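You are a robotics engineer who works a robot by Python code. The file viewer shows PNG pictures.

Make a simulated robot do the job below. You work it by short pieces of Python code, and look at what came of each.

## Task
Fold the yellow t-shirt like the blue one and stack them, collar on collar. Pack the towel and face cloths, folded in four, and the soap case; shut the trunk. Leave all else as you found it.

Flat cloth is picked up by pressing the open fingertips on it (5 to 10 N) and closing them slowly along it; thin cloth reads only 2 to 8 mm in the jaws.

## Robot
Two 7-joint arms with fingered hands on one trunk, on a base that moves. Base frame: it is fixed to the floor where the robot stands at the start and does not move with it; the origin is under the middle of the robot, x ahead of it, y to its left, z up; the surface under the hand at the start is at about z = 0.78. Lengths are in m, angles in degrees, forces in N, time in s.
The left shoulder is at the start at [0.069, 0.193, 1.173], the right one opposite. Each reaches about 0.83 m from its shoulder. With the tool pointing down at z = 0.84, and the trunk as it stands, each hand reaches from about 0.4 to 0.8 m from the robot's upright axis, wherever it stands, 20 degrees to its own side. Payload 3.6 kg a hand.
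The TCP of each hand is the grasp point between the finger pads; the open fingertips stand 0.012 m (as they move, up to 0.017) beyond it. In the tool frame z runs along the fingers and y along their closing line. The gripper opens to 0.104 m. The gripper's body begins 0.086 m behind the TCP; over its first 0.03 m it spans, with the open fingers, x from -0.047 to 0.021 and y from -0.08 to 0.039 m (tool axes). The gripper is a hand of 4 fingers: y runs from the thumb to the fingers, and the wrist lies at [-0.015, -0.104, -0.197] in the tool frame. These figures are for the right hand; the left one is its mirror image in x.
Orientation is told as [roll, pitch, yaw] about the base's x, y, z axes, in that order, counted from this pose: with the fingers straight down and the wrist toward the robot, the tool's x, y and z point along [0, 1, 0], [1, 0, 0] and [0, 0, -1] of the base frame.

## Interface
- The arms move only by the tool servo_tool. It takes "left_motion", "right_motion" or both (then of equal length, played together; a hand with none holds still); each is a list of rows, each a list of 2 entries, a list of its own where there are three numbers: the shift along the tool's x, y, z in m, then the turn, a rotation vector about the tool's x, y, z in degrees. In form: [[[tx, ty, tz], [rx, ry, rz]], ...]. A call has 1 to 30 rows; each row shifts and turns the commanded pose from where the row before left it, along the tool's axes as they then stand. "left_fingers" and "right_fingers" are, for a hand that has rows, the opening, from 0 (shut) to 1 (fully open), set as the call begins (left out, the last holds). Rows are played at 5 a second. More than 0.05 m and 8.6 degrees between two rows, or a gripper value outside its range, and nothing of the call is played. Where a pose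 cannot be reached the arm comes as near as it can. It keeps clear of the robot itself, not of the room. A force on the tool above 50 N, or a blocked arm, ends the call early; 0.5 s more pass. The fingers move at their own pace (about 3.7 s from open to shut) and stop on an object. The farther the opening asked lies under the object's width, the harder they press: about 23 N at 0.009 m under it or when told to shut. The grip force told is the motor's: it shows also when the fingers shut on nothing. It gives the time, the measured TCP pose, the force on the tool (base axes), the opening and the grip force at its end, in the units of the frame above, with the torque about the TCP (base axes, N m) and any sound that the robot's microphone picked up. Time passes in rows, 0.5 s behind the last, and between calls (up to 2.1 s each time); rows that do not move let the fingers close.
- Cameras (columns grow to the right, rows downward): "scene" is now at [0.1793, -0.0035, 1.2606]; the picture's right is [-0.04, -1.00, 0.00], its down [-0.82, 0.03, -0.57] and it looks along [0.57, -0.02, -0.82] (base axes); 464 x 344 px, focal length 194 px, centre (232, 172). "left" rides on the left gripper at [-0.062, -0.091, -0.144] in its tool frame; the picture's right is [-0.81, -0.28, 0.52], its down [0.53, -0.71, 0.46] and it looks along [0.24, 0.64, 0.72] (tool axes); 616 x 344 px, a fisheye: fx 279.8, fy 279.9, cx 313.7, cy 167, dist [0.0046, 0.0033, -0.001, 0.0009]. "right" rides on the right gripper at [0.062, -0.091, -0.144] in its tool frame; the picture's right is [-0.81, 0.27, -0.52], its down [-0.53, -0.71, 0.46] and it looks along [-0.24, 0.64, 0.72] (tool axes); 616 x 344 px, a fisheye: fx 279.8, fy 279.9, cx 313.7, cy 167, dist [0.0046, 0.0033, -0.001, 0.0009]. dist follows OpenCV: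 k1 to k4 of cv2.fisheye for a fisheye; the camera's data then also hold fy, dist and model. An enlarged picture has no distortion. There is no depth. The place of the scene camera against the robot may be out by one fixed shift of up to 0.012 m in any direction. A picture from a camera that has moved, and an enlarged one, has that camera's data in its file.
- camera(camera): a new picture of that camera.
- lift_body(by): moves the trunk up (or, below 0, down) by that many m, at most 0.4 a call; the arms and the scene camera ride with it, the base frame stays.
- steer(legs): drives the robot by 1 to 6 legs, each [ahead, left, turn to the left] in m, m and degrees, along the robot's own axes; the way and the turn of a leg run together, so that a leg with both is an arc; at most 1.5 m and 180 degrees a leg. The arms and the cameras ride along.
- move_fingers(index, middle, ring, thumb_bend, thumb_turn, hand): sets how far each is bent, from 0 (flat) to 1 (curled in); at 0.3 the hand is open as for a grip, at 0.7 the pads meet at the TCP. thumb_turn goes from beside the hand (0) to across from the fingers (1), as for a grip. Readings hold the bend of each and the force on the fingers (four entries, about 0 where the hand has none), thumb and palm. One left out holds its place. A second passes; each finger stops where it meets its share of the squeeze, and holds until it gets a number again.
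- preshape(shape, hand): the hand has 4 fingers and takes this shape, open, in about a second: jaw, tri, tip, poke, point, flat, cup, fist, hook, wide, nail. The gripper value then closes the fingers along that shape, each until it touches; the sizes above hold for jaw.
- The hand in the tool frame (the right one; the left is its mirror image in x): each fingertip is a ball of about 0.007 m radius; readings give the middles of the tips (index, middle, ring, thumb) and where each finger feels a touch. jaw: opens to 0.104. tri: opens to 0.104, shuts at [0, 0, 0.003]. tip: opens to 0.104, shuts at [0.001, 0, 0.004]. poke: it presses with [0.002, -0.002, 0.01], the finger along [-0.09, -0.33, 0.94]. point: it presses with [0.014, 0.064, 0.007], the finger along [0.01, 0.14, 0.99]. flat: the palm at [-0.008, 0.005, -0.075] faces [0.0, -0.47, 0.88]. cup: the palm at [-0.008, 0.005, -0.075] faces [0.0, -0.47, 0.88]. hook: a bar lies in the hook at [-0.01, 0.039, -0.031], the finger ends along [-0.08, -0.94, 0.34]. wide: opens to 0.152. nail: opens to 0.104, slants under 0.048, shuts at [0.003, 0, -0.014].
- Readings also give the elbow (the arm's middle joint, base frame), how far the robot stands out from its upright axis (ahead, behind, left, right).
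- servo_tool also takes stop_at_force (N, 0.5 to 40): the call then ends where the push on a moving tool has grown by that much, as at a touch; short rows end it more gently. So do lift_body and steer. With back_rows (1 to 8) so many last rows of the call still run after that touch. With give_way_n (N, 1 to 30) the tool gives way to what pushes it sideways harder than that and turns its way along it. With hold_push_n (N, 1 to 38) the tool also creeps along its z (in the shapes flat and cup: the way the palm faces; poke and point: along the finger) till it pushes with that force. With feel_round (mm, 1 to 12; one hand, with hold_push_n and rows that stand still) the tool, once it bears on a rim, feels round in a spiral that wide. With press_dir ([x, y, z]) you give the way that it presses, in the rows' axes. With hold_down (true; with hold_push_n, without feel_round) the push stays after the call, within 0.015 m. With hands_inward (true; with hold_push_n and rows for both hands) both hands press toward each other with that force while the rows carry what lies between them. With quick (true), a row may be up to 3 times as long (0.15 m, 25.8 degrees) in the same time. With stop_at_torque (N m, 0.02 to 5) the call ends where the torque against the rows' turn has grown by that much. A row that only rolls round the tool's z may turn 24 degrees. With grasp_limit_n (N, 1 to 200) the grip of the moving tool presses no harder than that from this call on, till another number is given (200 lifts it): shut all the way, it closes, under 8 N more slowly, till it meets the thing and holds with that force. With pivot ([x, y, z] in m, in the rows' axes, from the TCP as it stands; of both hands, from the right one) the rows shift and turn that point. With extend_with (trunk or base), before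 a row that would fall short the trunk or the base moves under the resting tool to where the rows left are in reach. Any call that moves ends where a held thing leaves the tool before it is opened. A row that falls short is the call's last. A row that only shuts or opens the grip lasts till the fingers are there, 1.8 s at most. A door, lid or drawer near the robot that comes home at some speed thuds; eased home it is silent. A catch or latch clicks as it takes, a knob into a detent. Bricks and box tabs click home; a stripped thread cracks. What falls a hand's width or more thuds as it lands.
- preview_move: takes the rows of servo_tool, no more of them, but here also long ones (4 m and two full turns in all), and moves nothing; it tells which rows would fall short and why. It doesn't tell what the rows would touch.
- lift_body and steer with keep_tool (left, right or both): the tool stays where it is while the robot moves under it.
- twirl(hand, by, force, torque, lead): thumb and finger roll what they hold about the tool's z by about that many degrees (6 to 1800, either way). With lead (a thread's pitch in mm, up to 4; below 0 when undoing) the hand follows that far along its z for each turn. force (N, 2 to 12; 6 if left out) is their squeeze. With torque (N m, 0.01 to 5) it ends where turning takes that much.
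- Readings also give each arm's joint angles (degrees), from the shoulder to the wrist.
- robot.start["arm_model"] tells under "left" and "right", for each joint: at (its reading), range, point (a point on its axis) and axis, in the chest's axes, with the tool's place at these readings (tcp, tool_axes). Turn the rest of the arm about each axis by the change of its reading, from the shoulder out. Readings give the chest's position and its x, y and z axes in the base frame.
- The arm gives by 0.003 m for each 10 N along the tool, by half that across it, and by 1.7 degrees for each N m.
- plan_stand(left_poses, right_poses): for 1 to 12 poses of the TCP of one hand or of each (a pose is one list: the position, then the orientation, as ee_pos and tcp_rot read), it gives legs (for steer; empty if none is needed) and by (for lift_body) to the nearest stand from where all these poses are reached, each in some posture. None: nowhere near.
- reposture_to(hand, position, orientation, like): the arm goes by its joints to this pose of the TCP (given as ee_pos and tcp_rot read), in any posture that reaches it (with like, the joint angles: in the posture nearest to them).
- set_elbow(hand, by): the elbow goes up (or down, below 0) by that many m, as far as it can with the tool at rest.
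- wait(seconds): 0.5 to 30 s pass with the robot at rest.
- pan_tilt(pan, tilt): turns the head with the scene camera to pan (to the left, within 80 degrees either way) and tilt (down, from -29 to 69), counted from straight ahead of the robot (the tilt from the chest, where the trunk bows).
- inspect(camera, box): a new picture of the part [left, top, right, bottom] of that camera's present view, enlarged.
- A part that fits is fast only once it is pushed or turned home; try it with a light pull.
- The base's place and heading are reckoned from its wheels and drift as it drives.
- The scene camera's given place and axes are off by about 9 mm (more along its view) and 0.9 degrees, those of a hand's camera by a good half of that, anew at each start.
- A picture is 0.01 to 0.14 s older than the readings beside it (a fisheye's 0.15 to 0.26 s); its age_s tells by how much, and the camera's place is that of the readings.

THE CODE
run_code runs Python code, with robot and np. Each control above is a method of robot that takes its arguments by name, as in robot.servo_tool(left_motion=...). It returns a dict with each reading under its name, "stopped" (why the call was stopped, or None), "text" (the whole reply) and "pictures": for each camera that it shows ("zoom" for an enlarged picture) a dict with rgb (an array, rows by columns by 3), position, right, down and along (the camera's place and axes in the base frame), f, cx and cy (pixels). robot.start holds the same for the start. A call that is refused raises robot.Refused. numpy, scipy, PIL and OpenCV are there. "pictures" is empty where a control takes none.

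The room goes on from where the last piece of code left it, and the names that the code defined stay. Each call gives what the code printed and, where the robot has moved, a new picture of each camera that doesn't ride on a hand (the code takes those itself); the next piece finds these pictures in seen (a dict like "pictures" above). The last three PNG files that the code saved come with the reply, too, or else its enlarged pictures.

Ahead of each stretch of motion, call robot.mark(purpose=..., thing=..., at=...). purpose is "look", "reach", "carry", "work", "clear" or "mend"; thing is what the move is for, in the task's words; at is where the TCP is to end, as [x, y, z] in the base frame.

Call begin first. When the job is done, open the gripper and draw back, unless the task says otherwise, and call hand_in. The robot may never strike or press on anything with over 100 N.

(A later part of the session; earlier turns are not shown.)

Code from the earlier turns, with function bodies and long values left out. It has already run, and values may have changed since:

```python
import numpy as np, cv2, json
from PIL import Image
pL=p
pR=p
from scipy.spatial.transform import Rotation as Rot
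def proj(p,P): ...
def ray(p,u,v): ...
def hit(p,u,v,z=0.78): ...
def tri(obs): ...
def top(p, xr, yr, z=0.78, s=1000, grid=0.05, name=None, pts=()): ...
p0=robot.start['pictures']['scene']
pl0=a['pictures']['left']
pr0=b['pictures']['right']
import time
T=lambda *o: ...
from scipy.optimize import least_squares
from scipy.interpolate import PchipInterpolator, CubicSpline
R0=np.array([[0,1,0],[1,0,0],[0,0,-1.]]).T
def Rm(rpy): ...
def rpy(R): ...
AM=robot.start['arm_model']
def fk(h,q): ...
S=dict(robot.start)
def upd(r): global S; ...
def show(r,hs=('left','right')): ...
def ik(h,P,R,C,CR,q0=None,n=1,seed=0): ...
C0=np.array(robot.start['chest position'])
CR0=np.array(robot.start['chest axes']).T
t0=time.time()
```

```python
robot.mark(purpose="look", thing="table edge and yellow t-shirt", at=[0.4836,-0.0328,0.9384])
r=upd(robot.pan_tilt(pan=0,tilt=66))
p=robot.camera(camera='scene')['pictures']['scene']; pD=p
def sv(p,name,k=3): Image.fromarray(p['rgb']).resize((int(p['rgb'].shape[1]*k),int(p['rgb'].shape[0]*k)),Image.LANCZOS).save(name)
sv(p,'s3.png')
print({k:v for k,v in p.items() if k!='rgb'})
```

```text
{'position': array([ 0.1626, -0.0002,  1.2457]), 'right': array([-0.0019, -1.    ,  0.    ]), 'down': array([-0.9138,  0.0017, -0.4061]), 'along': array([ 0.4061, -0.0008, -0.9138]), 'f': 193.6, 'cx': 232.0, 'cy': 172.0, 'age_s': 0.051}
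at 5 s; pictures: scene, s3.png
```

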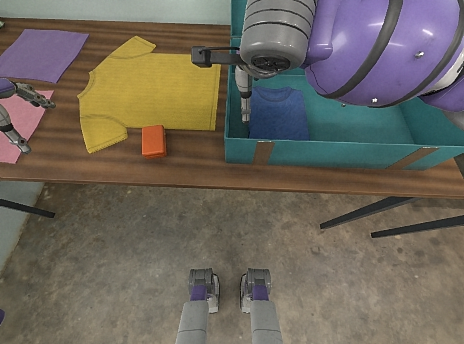

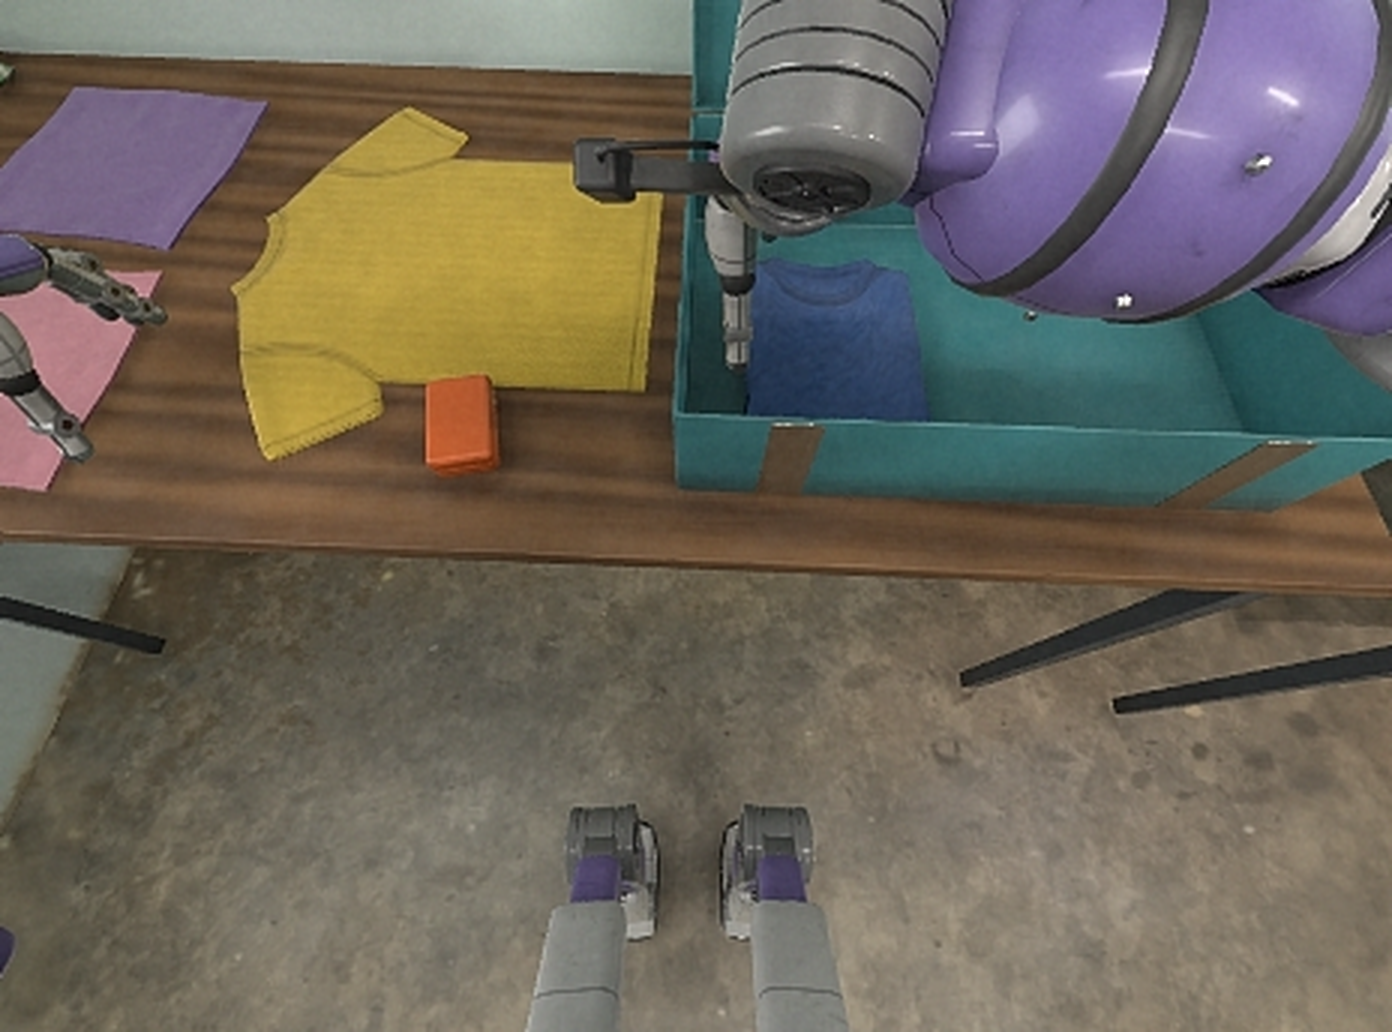

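```python
def zoom(box,cam='scene'):
    return robot.inspect(camera=cam,box=[int(v) for v in box])['pictures']['zoom']
zB=zoom([230,72,330,146]); sv(zB,'zb.png',2)
zs=[zoom([70,25,170,100]),zoom([140,25,240,100]),zoom([70,90,170,165]),zoom([140,90,240,165])]
top(zs,(0.38,0.98),(0.0,0.55),s=1600,name='ty.png')
top(zB,(0.42,0.76),(-0.3,0.02),z=0.795,s=2500,name='tb.png',grid=0.02)
print('legs',hit(pD,163/3,647/3,0),hit(pD,962/3,682/3,0),hit(pD,1115/3,707/3,0),'wall',hit(pD,130/3,560/3,0),hit(pD,2/3,845/3,0))
```

```text
legs [0.4126 1.1363 0.    ] [ 0.3368 -0.5546  0.    ] [ 0.2866 -0.8585  0.    ] wall [0.6093 1.2841 0.    ] [0.0436 1.3013 0.    ]
at 5 s; pictures: zb.png, ty.png, tb.png
```

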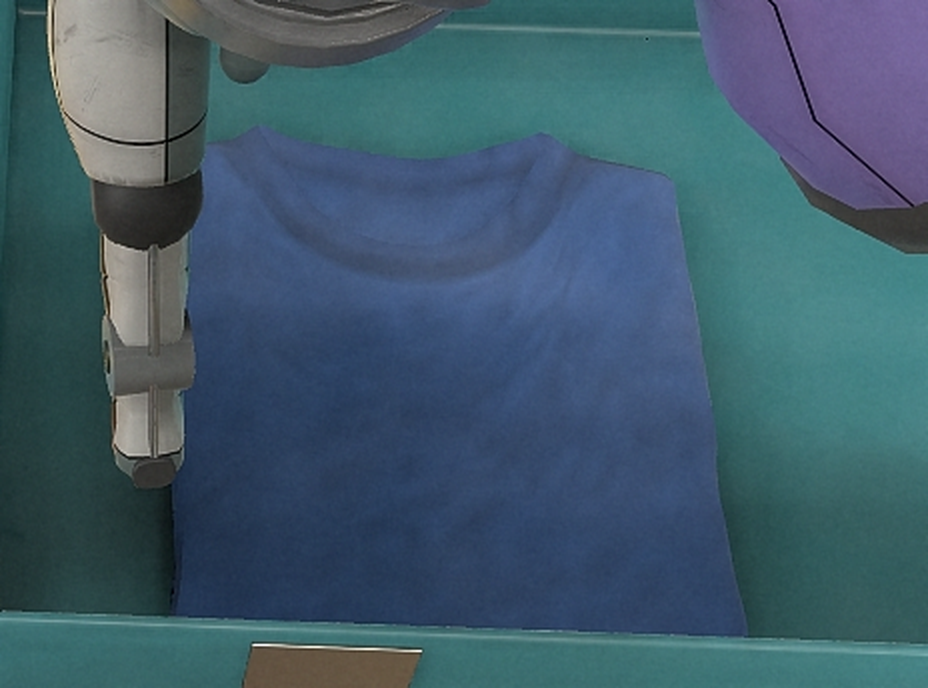

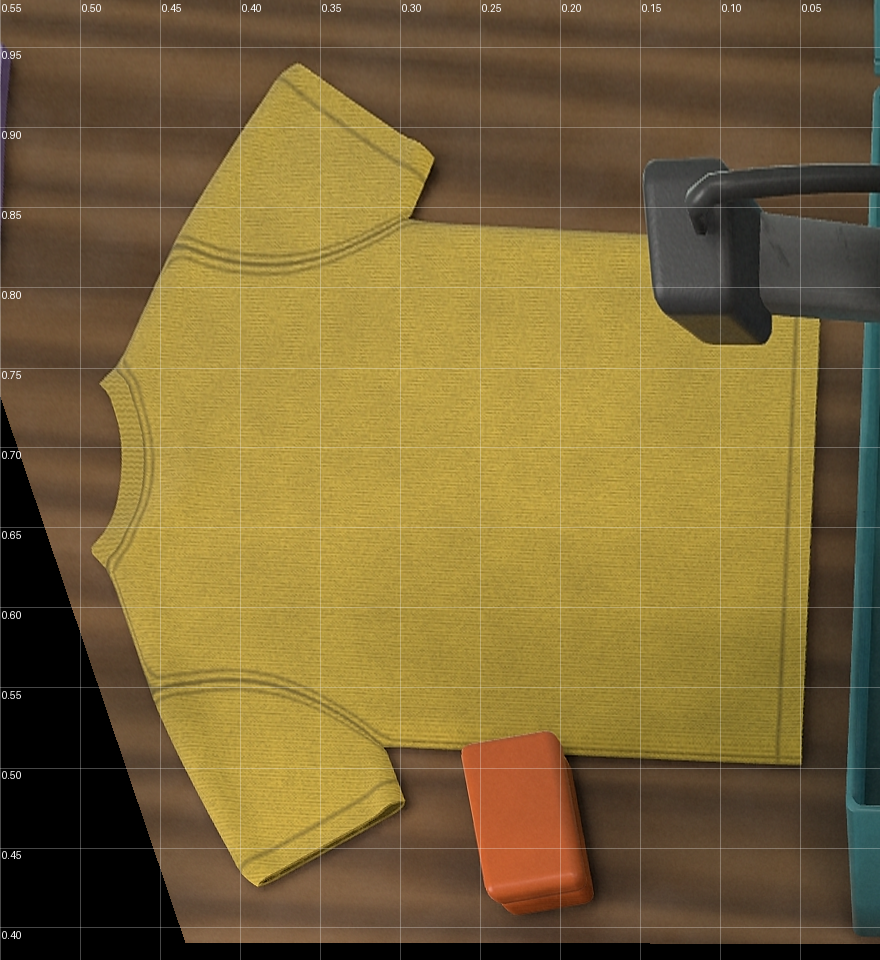

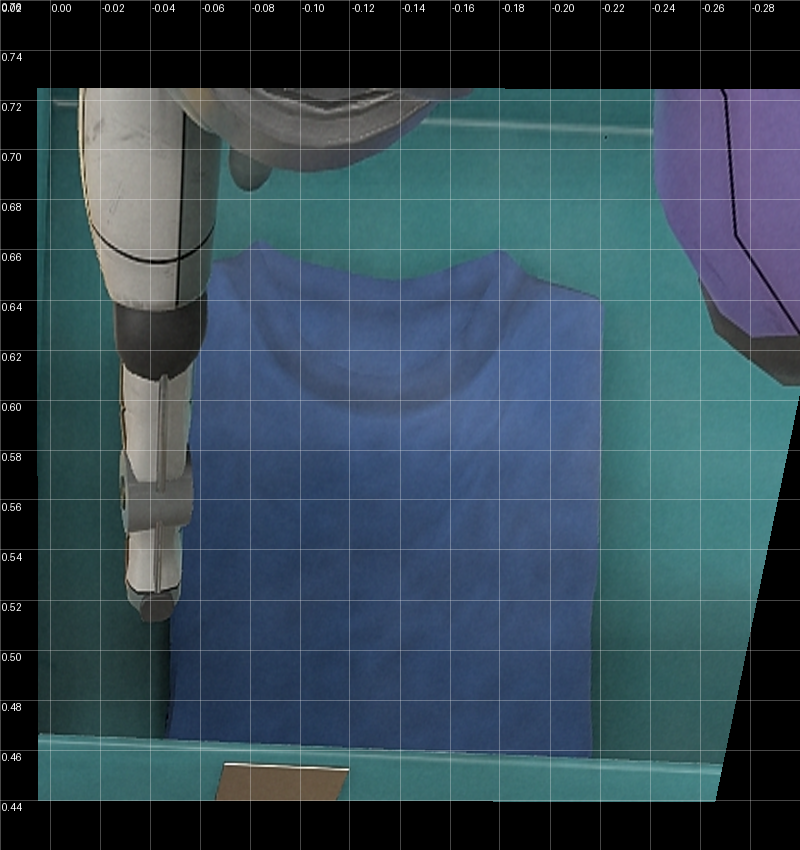

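```python
def pose(h): return np.array(S[h+'_ee_pos']+S[h+'_tcp_rot'],float)
def samp(start,wps,n,ease=True,ts=None,lin=False):
    W=np.array([start]+[list(w) for w in wps],float)
    for i in range(1,len(W)):
        W[i,3:]=W[i-1,3:]+(W[i,3:]-W[i-1,3:]+180)%360-180
    if ts is None:
        d=np.maximum(np.linalg.norm(np.diff(W[:,:3],axis=0),axis=1),np.linalg.norm(np.diff(W[:,3:],axis=0),axis=1)*0.004)+1e-6
        ts=np.r_[0,np.cumsum(d)]/d.sum()
    else: ts=np.r_[0,ts]/ts[-1]
    u=np.arange(1,n+1)/n
    if ease: u=0.45*u+0.55*(3*u**2-2*u**3)
    if lin or len(W)==2: return np.stack([np.interp(u,ts,W[:,k]) for k in range(6)],1)
    return PchipInterpolator(ts,W,axis=0)(u)
def torows(start,poses):
    rows=[]; P=np.array(start[:3]); R=Rm(start[3:])
    for q in poses:
        R2=Rm(q[3:]); rows.append([(R.T@(q[:3]-P)).round(5).tolist(),Rot.from_matrix(R.T@R2).as_rotvec(degrees=True).round(3).tolist()]); P=np.array(q[:3]); R=R2
    return rows
def okrows(rows,v,w): return all(np.linalg.norm(a)<=v and np.linalg.norm(b)<=w for a,b in rows)
def mk(L=None,R=None,v=0.04,w=8.0,n=None,tail=0,**kw):
    hs={k:x for k,x in (('left',L),('right',R)) if x is not None}
    for m in ([n] if n else range(1,121)):
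        out={h:torows(pose(h),samp(pose(h),x,m,**kw)) for h,x in hs.items()}
        if n or all(okrows(r,v,w) for r in out.values()): break
    return {h+'_motion':r+[[[0,0,0],[0,0,0]]]*tail for h,r in out.items()}
def prev(L=None,R=None,**kw):
    m=mk(L,R,**kw); k=len(list(m.values())[0])
    if k>30: kw=dict(kw); kw['n']=30; kw['tail']=0; m=mk(L,R,**kw)
    r=robot.preview_move(**m); print(k,'rows:',r['text']); return r
def go(L=None,R=None,v=0.04,w=8.0,n=None,tail=0,ts=None,lin=False,ease=True,quiet=False,**kw):
    m=mk(L,R,v=v,w=w,n=n,tail=tail,ts=ts,lin=lin,ease=ease); k=len(list(m.values())[0])
    parts=int(np.ceil(k/30)); step=int(np.ceil(k/parts))
    for i in range(0,k,step):
        r=upd(robot.servo_tool(**{a:b[i:i+step] for a,b in m.items()},**kw))
        if r['stopped']: break
    if not quiet: show(r,[h for h,x in (('left',L),('right',R)) if x is not None])
    return r
def cam(c='scene'): return robot.camera(camera=c)['pictures'][c]
def drive(x,y,hd,**kw):
    x0,y0,h0=S['robot x, y, heading']; dh=hd-h0; a=np.radians(h0+dh/2); d=np.array([x-x0,y-y0])
    k=1 if abs(dh)<1e-3 else (np.radians(dh)/2)/np.sin(np.radians(dh)/2)
    leg=[float(k*(np.cos(a)*d[0]+np.sin(a)*d[1])),float(k*(-np.sin(a)*d[0]+np.cos(a)*d[1])),float(dh)]
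    r=upd(robot.steer(legs=[leg],**kw)); show(r); return r
robot.mark(purpose="reach", thing="yellow t-shirt", at=[0.55,0.62,0.911])
r=drive(0.10,0.22,-2.5)
print(r['pictures'].keys())
pA=cam(); sv(pA,'s.png')
top(pA,(0.3,1.05),(-0.6,1.0),s=900,name='t.png')
```

```text
t 7.5 stopped None base [0.1011, 0.2172, -2.4] chest [0.1521, 0.2163, 1.1827] [-0.407, 0.13]
  left [0.5452, 0.611, 0.9102] [-0.1, 0.1, -2.5] F [0.0, 0.6, 0.2] w 0.1036 g 0.1 [0.0, 0.0, 0.0, 0.0, 0.0, 0.1] q [10.5, 58.7, 26.9, 119.9, 57.9, -73.8, 13.5] el [0.169, 0.681, 1.0219]
  right [0.5822, 0.1646, 0.938] [-0.1, 0.1, -2.5] F [0.0, 0.2, 0.0] w 0.1036 g 0.0 [0.0, 0.0, 0.0, 0.0, 0.0, 0.0] q [98.8, 31.3, -77.1, 121.6, 40.4, -97.0, 81.4] el [0.422, -0.127, 1.088]
dict_keys([])
at 8 s; pictures: scene, s.png, t.png
```

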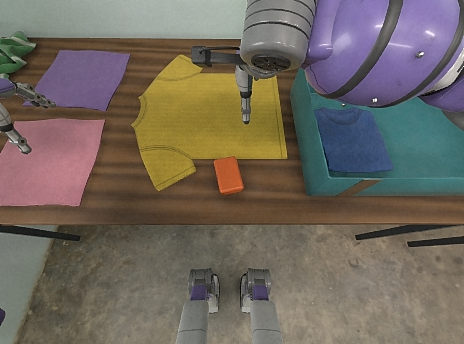

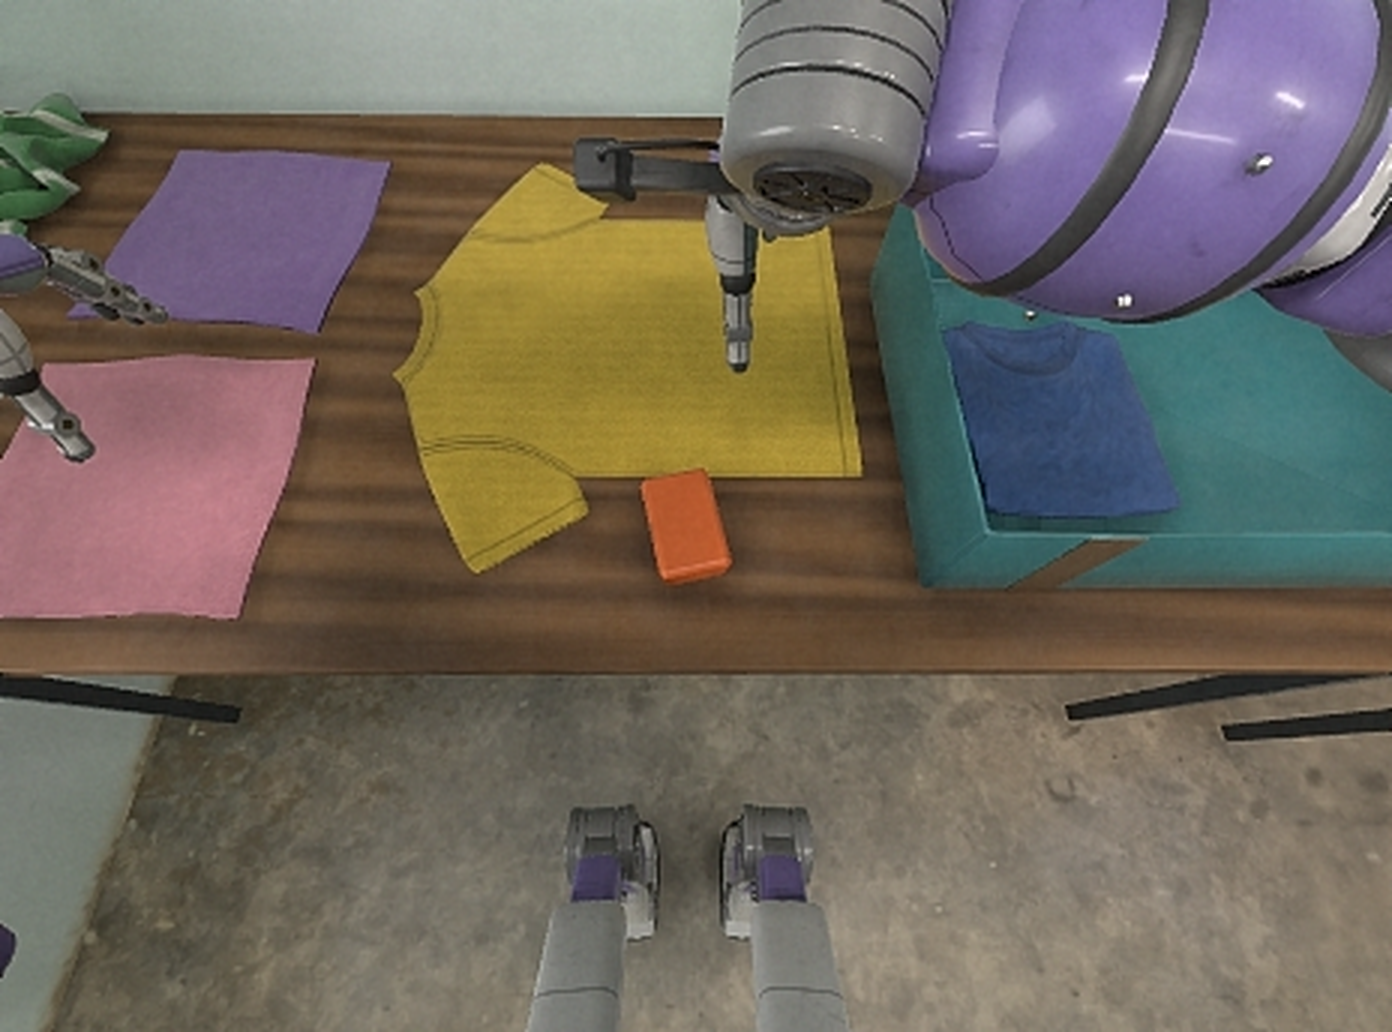

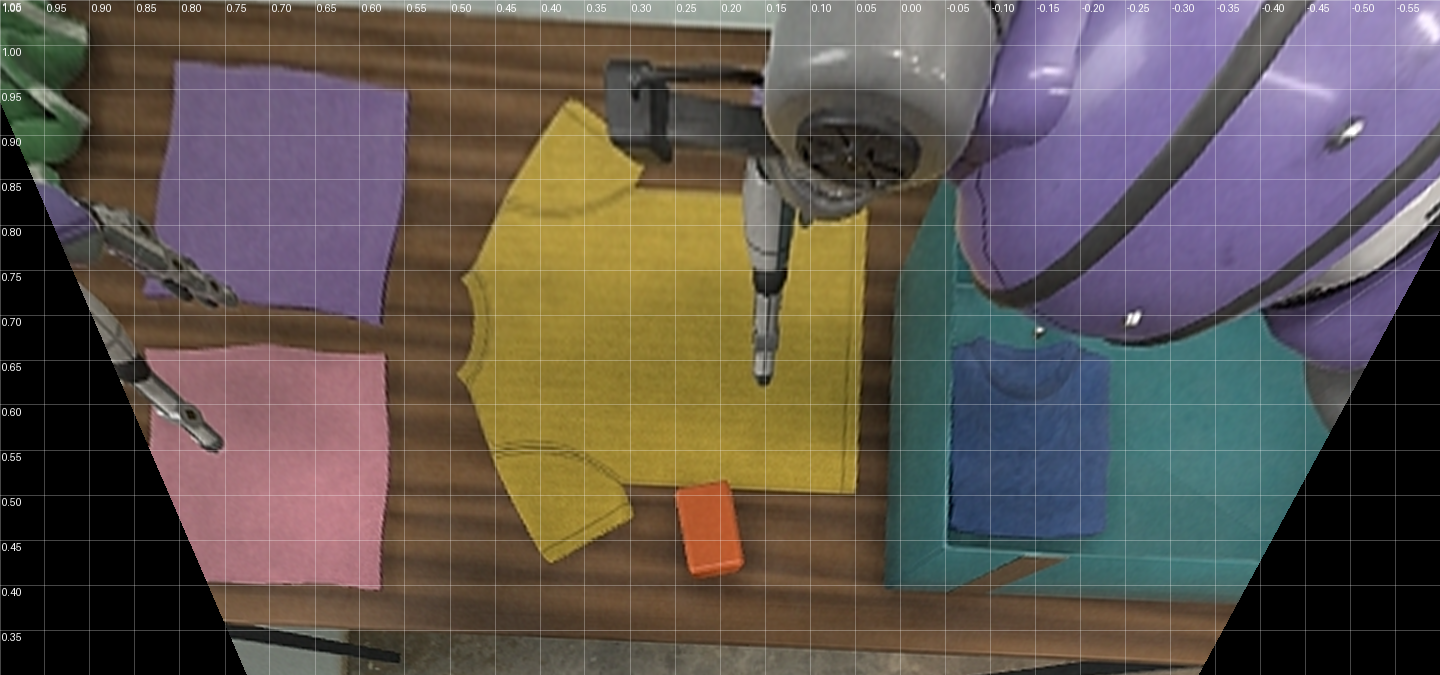

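```python
pl1=cam('left'); pr1=cam('right')
L=[[0.50,0.42,0.875,0,0,-2.5],[0.482,0.365,0.825,0,0,-2.5]]
Rr=[[0.55,0.10,0.875,0,0,-2.5],[0.532,0.082,0.825,0,0,-2.5]]
prev(L,Rr,v=0.03)
robot.mark(purpose="reach", thing="yellow t-shirt, near sleeve and hem corner", at=[0.482,0.365,0.825])
r=go(L,Rr,v=0.03,left_fingers=0.36,right_fingers=0.30)
print(r['left_fingertips'],r['right_fingertips'],r['pictures'].keys())
pl2=cam('left'); pr2=cam('right'); pA2=cam()
Image.fromarray(np.vstack([np.hstack([pl1['rgb'],pr1['rgb']]),np.hstack([pl2['rgb'],pr2['rgb']])])).save('h.png')
sv(pA2,'s.png')
```

```text
12 rows: every row is in reach
left fingertips at the last pose, as now bent (base frame): [[0.539, 0.355, 0.823], [0.541, 0.372, 0.822], [0.542, 0.389, 0.826], [0.422, 0.367, 0.824]]
right fingertips at the last pose, as now bent (base frame): [[0.59, 0.084, 0.822], [0.59, 0.067, 0.821], [0.589, 0.05, 0.825], [0.472, 0.083, 0.823]]
t 11.0 stopped None base [0.1005, 0.2172, -2.4] chest [0.1504, 0.2143, 1.1834] [-0.407, 0.13]
  left [0.4808, 0.364, 0.8256] [0.0, 0.0, -2.5] F [-0.2, 0.0, 0.3] w 0.0374 g 0.1 [0.1, 0.1, 0.1, 0.0, 0.0, 0.0] q [26.3, 40.0, -27.0, 141.8, 9.7, -89.4, 46.1] el [0.205, 0.595, 0.926]
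  right [0.531, 0.0805, 0.8251] [0.0, 0.0, -2.5] F [-0.4, -0.1, 0.0] w 0.0308 g 0.0 [0.0, 0.0, 0.0, 0.1, 0.0, 0.0] q [83.0, 49.2, -84.6, 129.3, 22.6, -82.0, 82.9] el [0.337, -0.204, 1.048]
  >> left joints allow a turn about the tool's z of: [260.0, -70.0]
  >> right joints allow a turn about the tool's z of: [90.0, -240.0]
[[-0.0061, 0.0251, 0.0045], [0.0108, 0.0259, 0.0033], [0.0266, 0.0261, 0.0], [-0.0001, -0.0267, 0.0032]] [[0.0062, 0.0232, 0.0045], [-0.0105, 0.023, 0.0034], [-0.0263, 0.0233, 0.0003], [0.0, -0.0225, 0.0036]] dict_keys([])
at 11 s; pictures: scene, h.png, s.png
```

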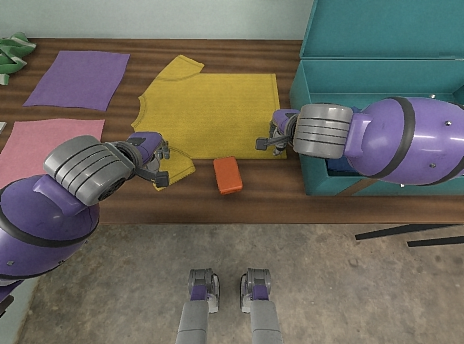

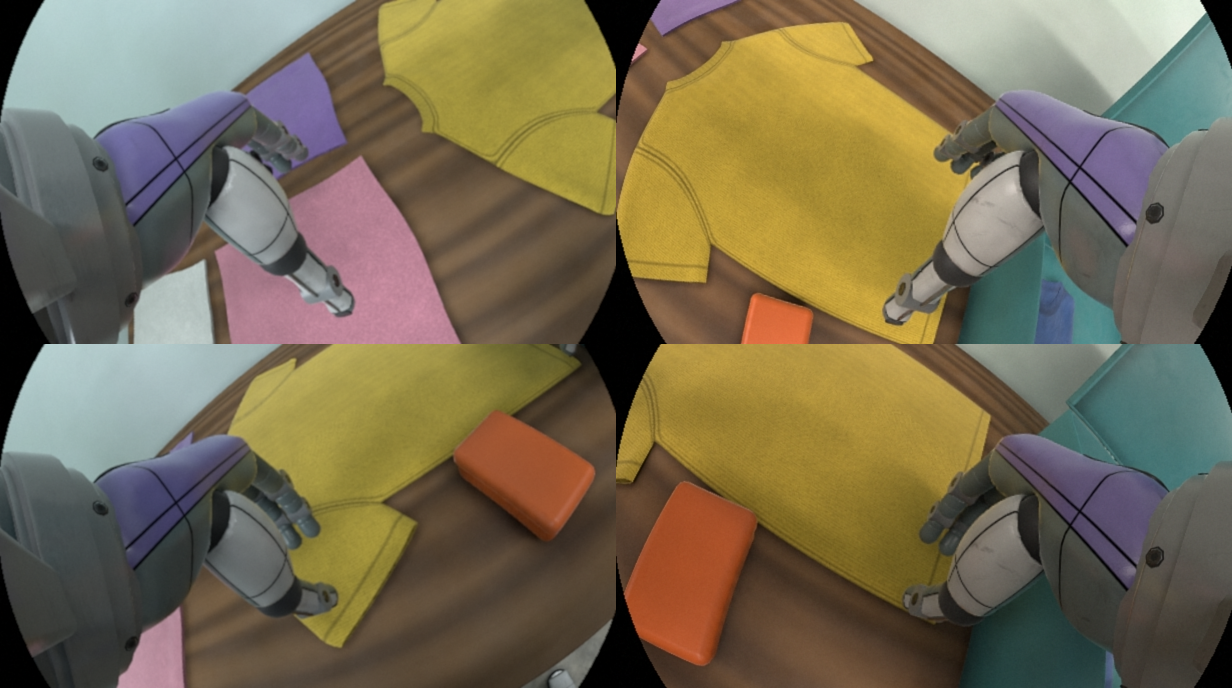

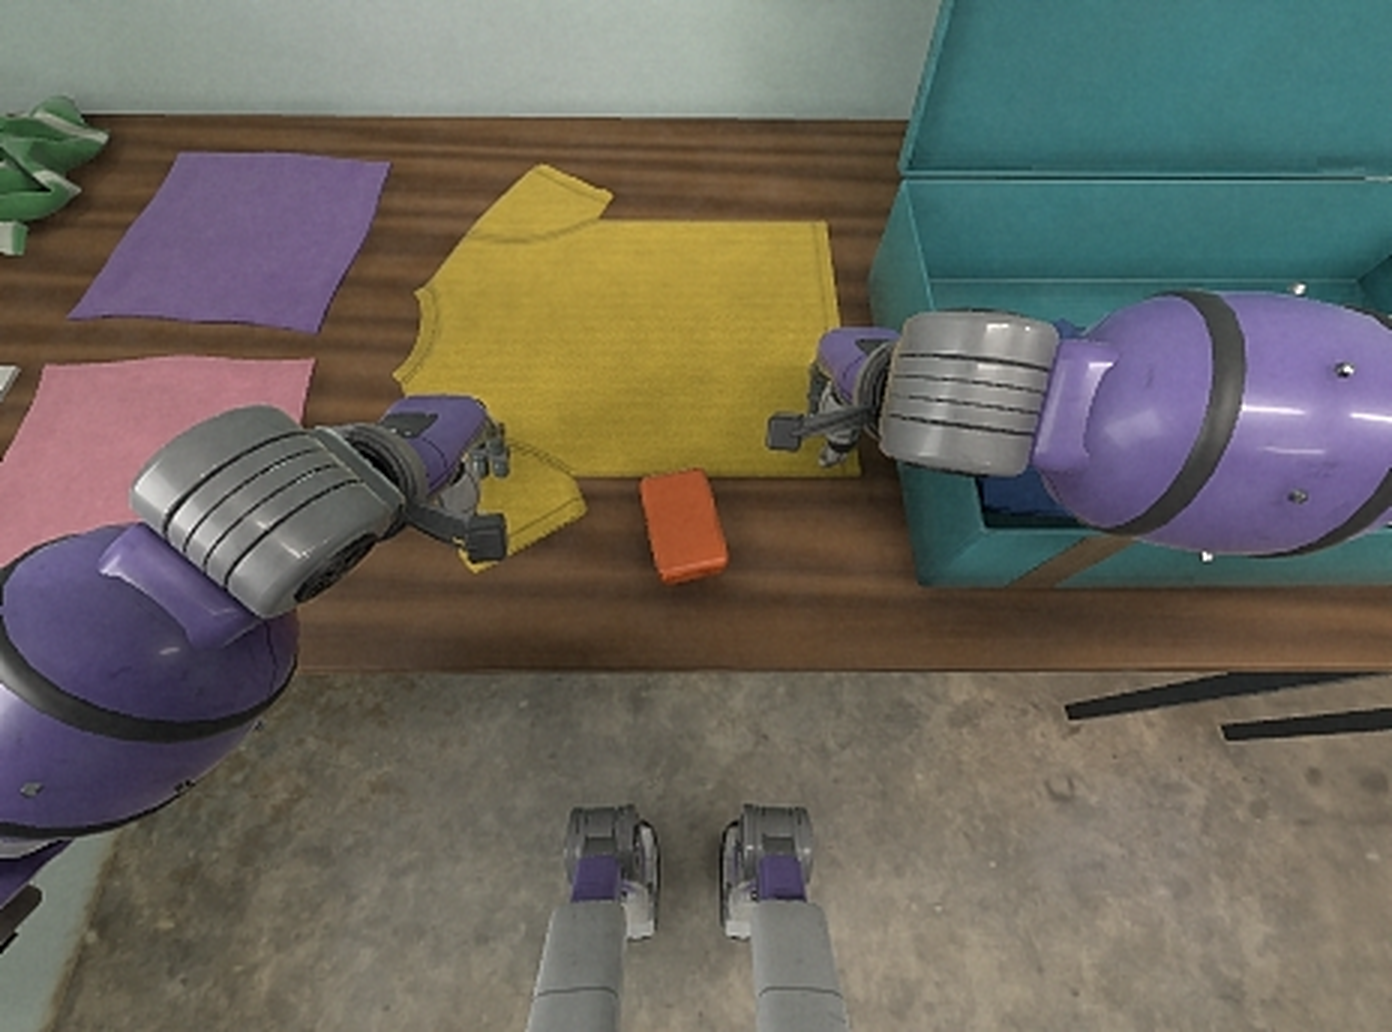

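```python
def tips(h):
    P=pose(h); return P[:3]+np.array(S[h+'_fingertips'])@Rm(P[3:]).T
def tops(name,items,**kw):
    ims=[]
    for it in items:
        top(*it[:3],name='_t.png',**{**kw,**(it[3] if len(it)>3 else {})}); ims.append(np.array(Image.open('_t.png').convert('RGB')))
    H=max(i.shape[0] for i in ims); Image.fromarray(np.hstack([np.pad(i,((0,H-i.shape[0]),(0,6),(0,0))) for i in ims])).save(name)
tops('t.png',[(pl2,(0.38,0.62),(0.18,0.48),dict(pts=tips('left'))),(pr2,(0.38,0.62),(0.0,0.33),dict(pts=tips('right')))],s=2200,grid=0.02,z=0.782)
tops('t2.png',[(pl1,(0.3,1.0),(0.3,1.3))],s=1000,z=0.782)
print(tips('left'),tips('right'))
print('armpit',tri([(pl2,383,502-344),(pr2,655-616,442-344),(pr1,711-616,244)]))
print('sleeve low',tri([(pl2,418,522-344),(pr1,708-616,283),(pl0,447,154)]))
```

```text
[[0.5056 0.3568 0.8211]
 [0.5071 0.3737 0.8223]
 [0.508  0.3894 0.8256]
 [0.4541 0.3651 0.8224]] [[0.5544 0.0857 0.8206]
 [0.5535 0.069  0.8217]
 [0.5531 0.0532 0.8248]
 [0.5085 0.0815 0.8215]]
armpit (array([0.519 , 0.3077, 0.7861]), [np.float64(0.0031845461668001287), np.float64(0.0006459505048750344), np.float64(0.0036478040846993263)])
sleeve low (array([0.4847, 0.2935, 0.7884]), [np.float64(0.0018516694706495439), np.float64(0.001330502976449312), np.float64(0.0005333845613477772)])
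at 11 s; pictures: t.png, _t.png, t2.png
```

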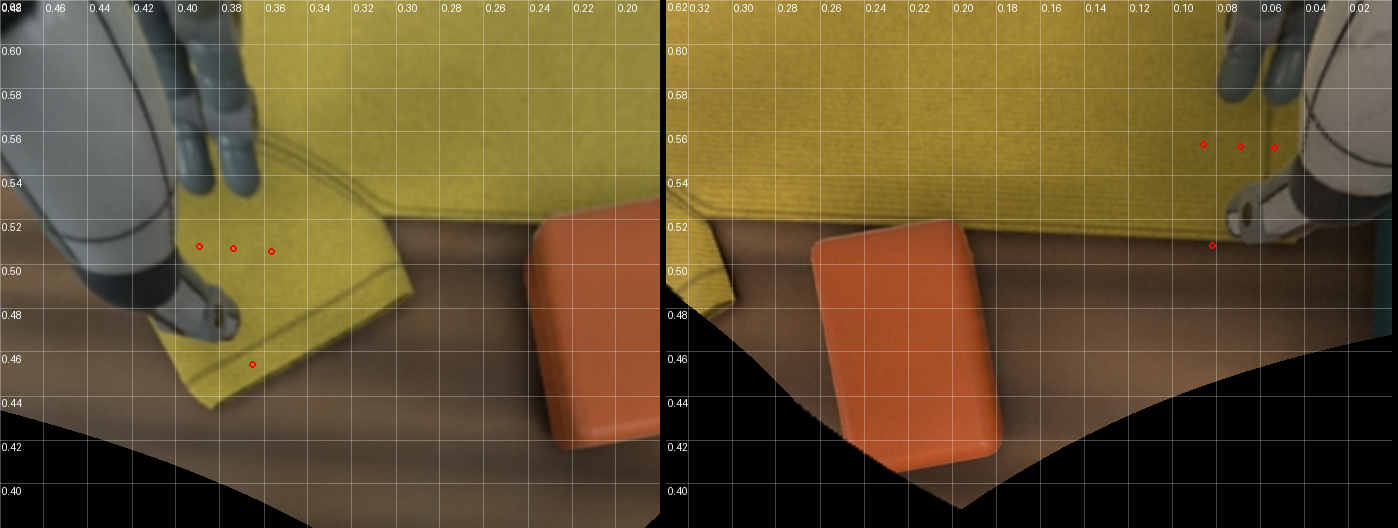

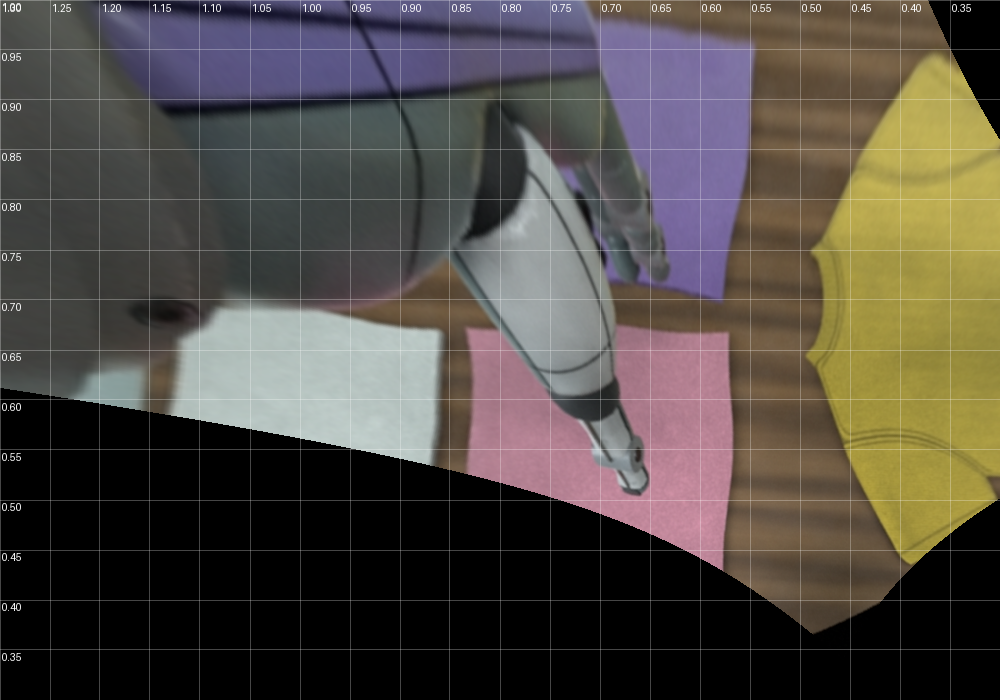

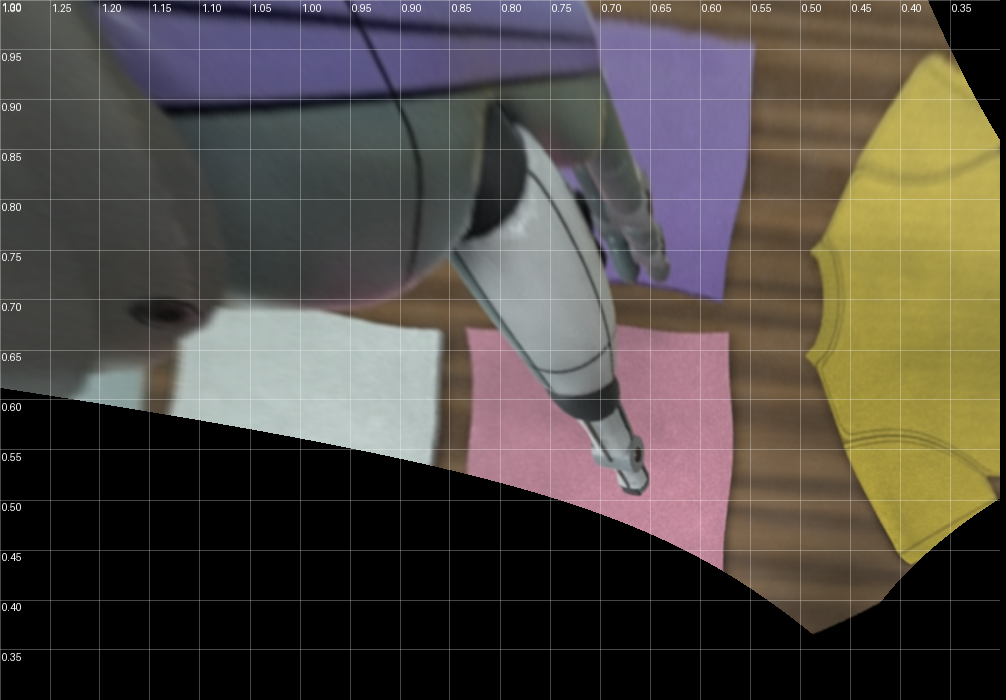

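```python
Z=[[0,0,0],[0,0,0]]
robot.mark(purpose="reach", thing="yellow t-shirt, near sleeve and hem corner", at=[0.484,0.365,0.793])
r=go([[0.484,0.366,0.802,0,0,-2.5]],[[0.540,0.083,0.802,0,0,-2.5]],v=0.01)
r=upd(robot.servo_tool(left_motion=[Z]*6,right_motion=[Z]*6,hold_push_n=6)); show(r)
print(r['left_fingertips'],r['right_fingertips'])
def hands(name='h.png',k=1.0):
    global HL,HR
    HL=cam('left'); HR=cam('right')
    im=Image.fromarray(np.hstack([HL['rgb'],HR['rgb']])); im.resize((int(im.width*k),int(im.height*k)),Image.LANCZOS).save(name)
def handz(name='hz.png'):
    global ZL,ZR
    ZL=zoom([190,110,450,330],'left'); ZR=zoom([177,110,437,330],'right')
    Image.fromarray(np.hstack([ZL['rgb'],ZR['rgb']])).save(name)
handz()
```

```text
t 12.3 stopped None base [0.1006, 0.2172, -2.4] chest [0.1503, 0.2143, 1.1836] [-0.407, 0.13]
  left [0.4841, 0.3663, 0.8026] [0.0, 0.0, -2.5] F [-0.1, -0.1, 0.1] w 0.0374 g 0.1 [0.0, 0.0, 0.1, 0.1, 0.0, 0.0] q [24.2, 40.1, -27.7, 138.2, 7.7, -84.2, 46.1] el [0.195, 0.596, 0.926]
  right [0.5403, 0.0828, 0.8025] [0.0, 0.1, -2.5] F [-0.1, 0.2, 0.1] w 0.0308 g 0.1 [0.1, 0.0, 0.0, 0.1, 0.0, 0.0] q [82.1, 47.6, -86.6, 124.8, 20.4, -78.7, 83.4] el [0.34, -0.198, 1.041]
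  >> left joints allow a turn about the tool's z of: [260.0, -80.0]
  >> right joints allow a turn about the tool's z of: [90.0, -60.0]
t 13.7 stopped None base [0.1005, 0.2172, -2.4] chest [0.1494, 0.2143, 1.1838] [-0.407, 0.13]
  left [0.4842, 0.3656, 0.7931] [-0.1, -0.2, -2.5] F [-0.1, 1.0, 7.1] w 0.0378 g 0.0 [0.0, 0.0, 0.0, 0.0, 0.0, 0.1] q [23.3, 39.8, -28.2, 136.8, 6.4, -82.2, 46.2] el [0.191, 0.594, 0.925]
  right [0.5405, 0.0827, 0.7929] [0.0, -0.3, -2.5] F [-0.4, -0.7, 7.8] w 0.0311 g 0.0 [0.0, 0.0, 0.0, 0.1, 0.0, 0.0] q [80.8, 47.3, -86.9, 123.5, 18.7, -77.6, 83.7] el [0.338, -0.196, 1.036]
  >> left joints allow a turn about the tool's z of: [260.0, -80.0]
  >> right joints allow a turn about the tool's z of: [90.0, -60.0]
[[-0.0061, 0.0251, 0.0045], [0.0106, 0.0252, 0.003], [0.0266, 0.0261, 0.0], [-0.0001, -0.0267, 0.0032]] [[0.0059, 0.0226, 0.0029], [-0.0108, 0.022, 0.003], [-0.0263, 0.0233, 0.0003], [-0.0001, -0.023, 0.002]]
at 14 s; pictures: scene, hz.png
```

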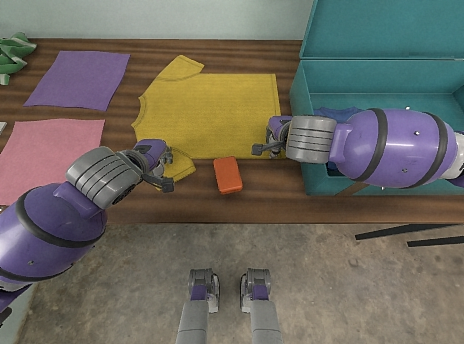

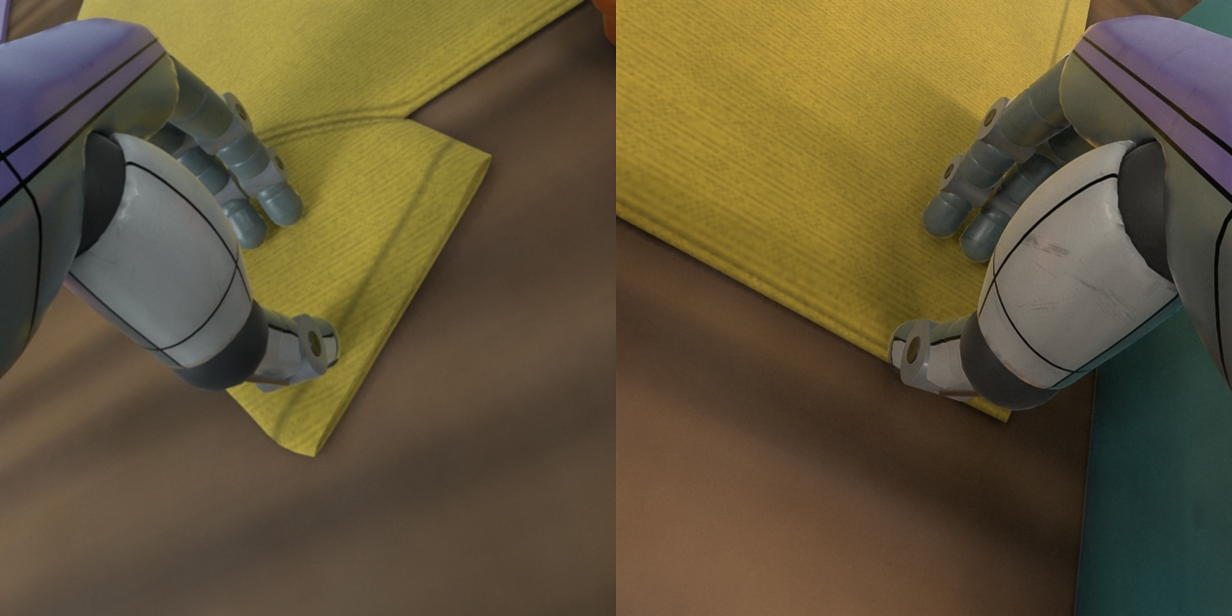

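```python
robot.mark(purpose="work", thing="yellow t-shirt, pinch near side", at=[0.499,0.365,0.793])
r=upd(robot.servo_tool(left_motion=[[[0,0.0025,0],[0,0,0]]]*6+[Z]*3,right_motion=[[[0,0.0024,0],[0,0,0]]]*5+[Z]*4,left_fingers=0,right_fingers=0,hold_push_n=6)); show(r)
print(r['left_fingertips'],r['right_fingertips'])
handz()
```

```text
t 16.0 stopped None base [0.1005, 0.2172, -2.4] chest [0.1495, 0.2142, 1.1836] [-0.407, 0.13]
  left [0.5, 0.3648, 0.7936] [-0.1, -0.2, -2.5] F [-0.6, 0.3, 6.9] w 0.0 g 23.0 [0.0, 0.0, 0.0, 0.0, 0.0, 0.0] q [26.0, 38.7, -28.1, 134.3, 7.9, -82.2, 44.9] el [0.203, 0.589, 0.922]
  right [0.5519, 0.0825, 0.7939] [0.0, -0.1, -2.5] F [-0.4, 0.2, 4.4] w 0.0 g 23.0 [0.0, 0.1, 0.1, 0.0, 0.1, 0.0] q [81.6, 46.6, -86.1, 121.5, 20.3, -76.5, 82.3] el [0.342, -0.194, 1.037]
  >> left joints allow a turn about the tool's z of: [250.0, -90.0]
  >> right joints allow a turn about the tool's z of: [100.0, -60.0]
[[-0.0064, 0.0038, 0.005], [0.0112, 0.0021, 0.0038], [0.0275, 0.0006, 0.0007], [0.0003, -0.0087, 0.0028]] [[0.0074, 0.0044, 0.0047], [-0.0108, 0.0035, 0.004], [-0.0283, 0.0003, 0.0], [-0.0003, -0.0085, 0.0032]]
at 16 s; pictures: scene, hz.png
```

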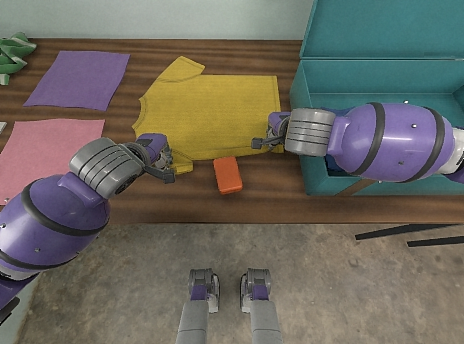

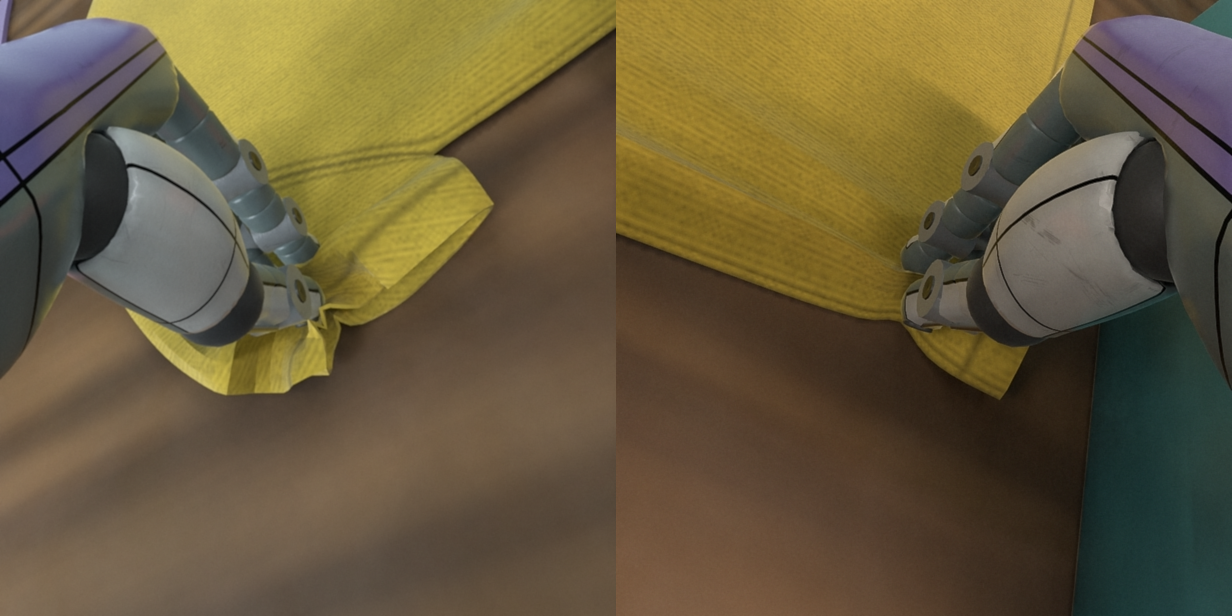

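```python
robot.mark(purpose="work", thing="yellow t-shirt, fold near side in", at=[0.56,0.363,0.865])
r=go([[0.508,0.365,0.822,0,0,-2.5],[0.56,0.363,0.865,0,0,-2.5]],[[0.556,0.082,0.808,0,0,-2.5],[0.575,0.081,0.826,0,0,-2.5]],v=0.015)
print(r['left_fingertips'],r['right_fingertips'])
handz()
sv(zoom([110,40,310,190]),'z.png',2)
```

```text
t 18.8 stopped None base [0.1006, 0.2172, -2.4] chest [0.1504, 0.2143, 1.1836] [-0.407, 0.13]
  left [0.5592, 0.3633, 0.8622] [0.0, 0.1, -2.5] F [-0.3, 0.0, -0.1] w 0.0 g 23.1 [0.1, 0.0, 0.0, 0.0, 0.0, 0.0] q [42.8, 34.7, -25.3, 131.0, 18.7, -94.4, 39.8] el [0.278, 0.569, 0.927]
  right [0.5752, 0.0808, 0.8237] [0.0, 0.0, -2.5] F [-0.3, 0.2, 0.0] w 0.0 g 23.1 [0.0, 0.0, 0.1, 0.0, 0.0, 0.0] q [85.2, 46.2, -82.9, 120.3, 26.2, -77.7, 78.6] el [0.352, -0.192, 1.05]
  >> left joints allow a turn about the tool's z of: [230.0, -30.0]
  >> right joints allow a turn about the tool's z of: [100.0, -230.0]
[[-0.0068, 0.0058, 0.0056], [0.0086, 0.0025, 0.0044], [0.0267, 0.0001, 0.0001], [-0.001, -0.0058, 0.0032]] [[0.0074, 0.0044, 0.0047], [-0.0108, 0.0035, 0.004], [-0.0283, 0.0003, 0.0], [0.002, -0.0085, 0.0046]]
at 19 s; pictures: scene, hz.png, z.png
```

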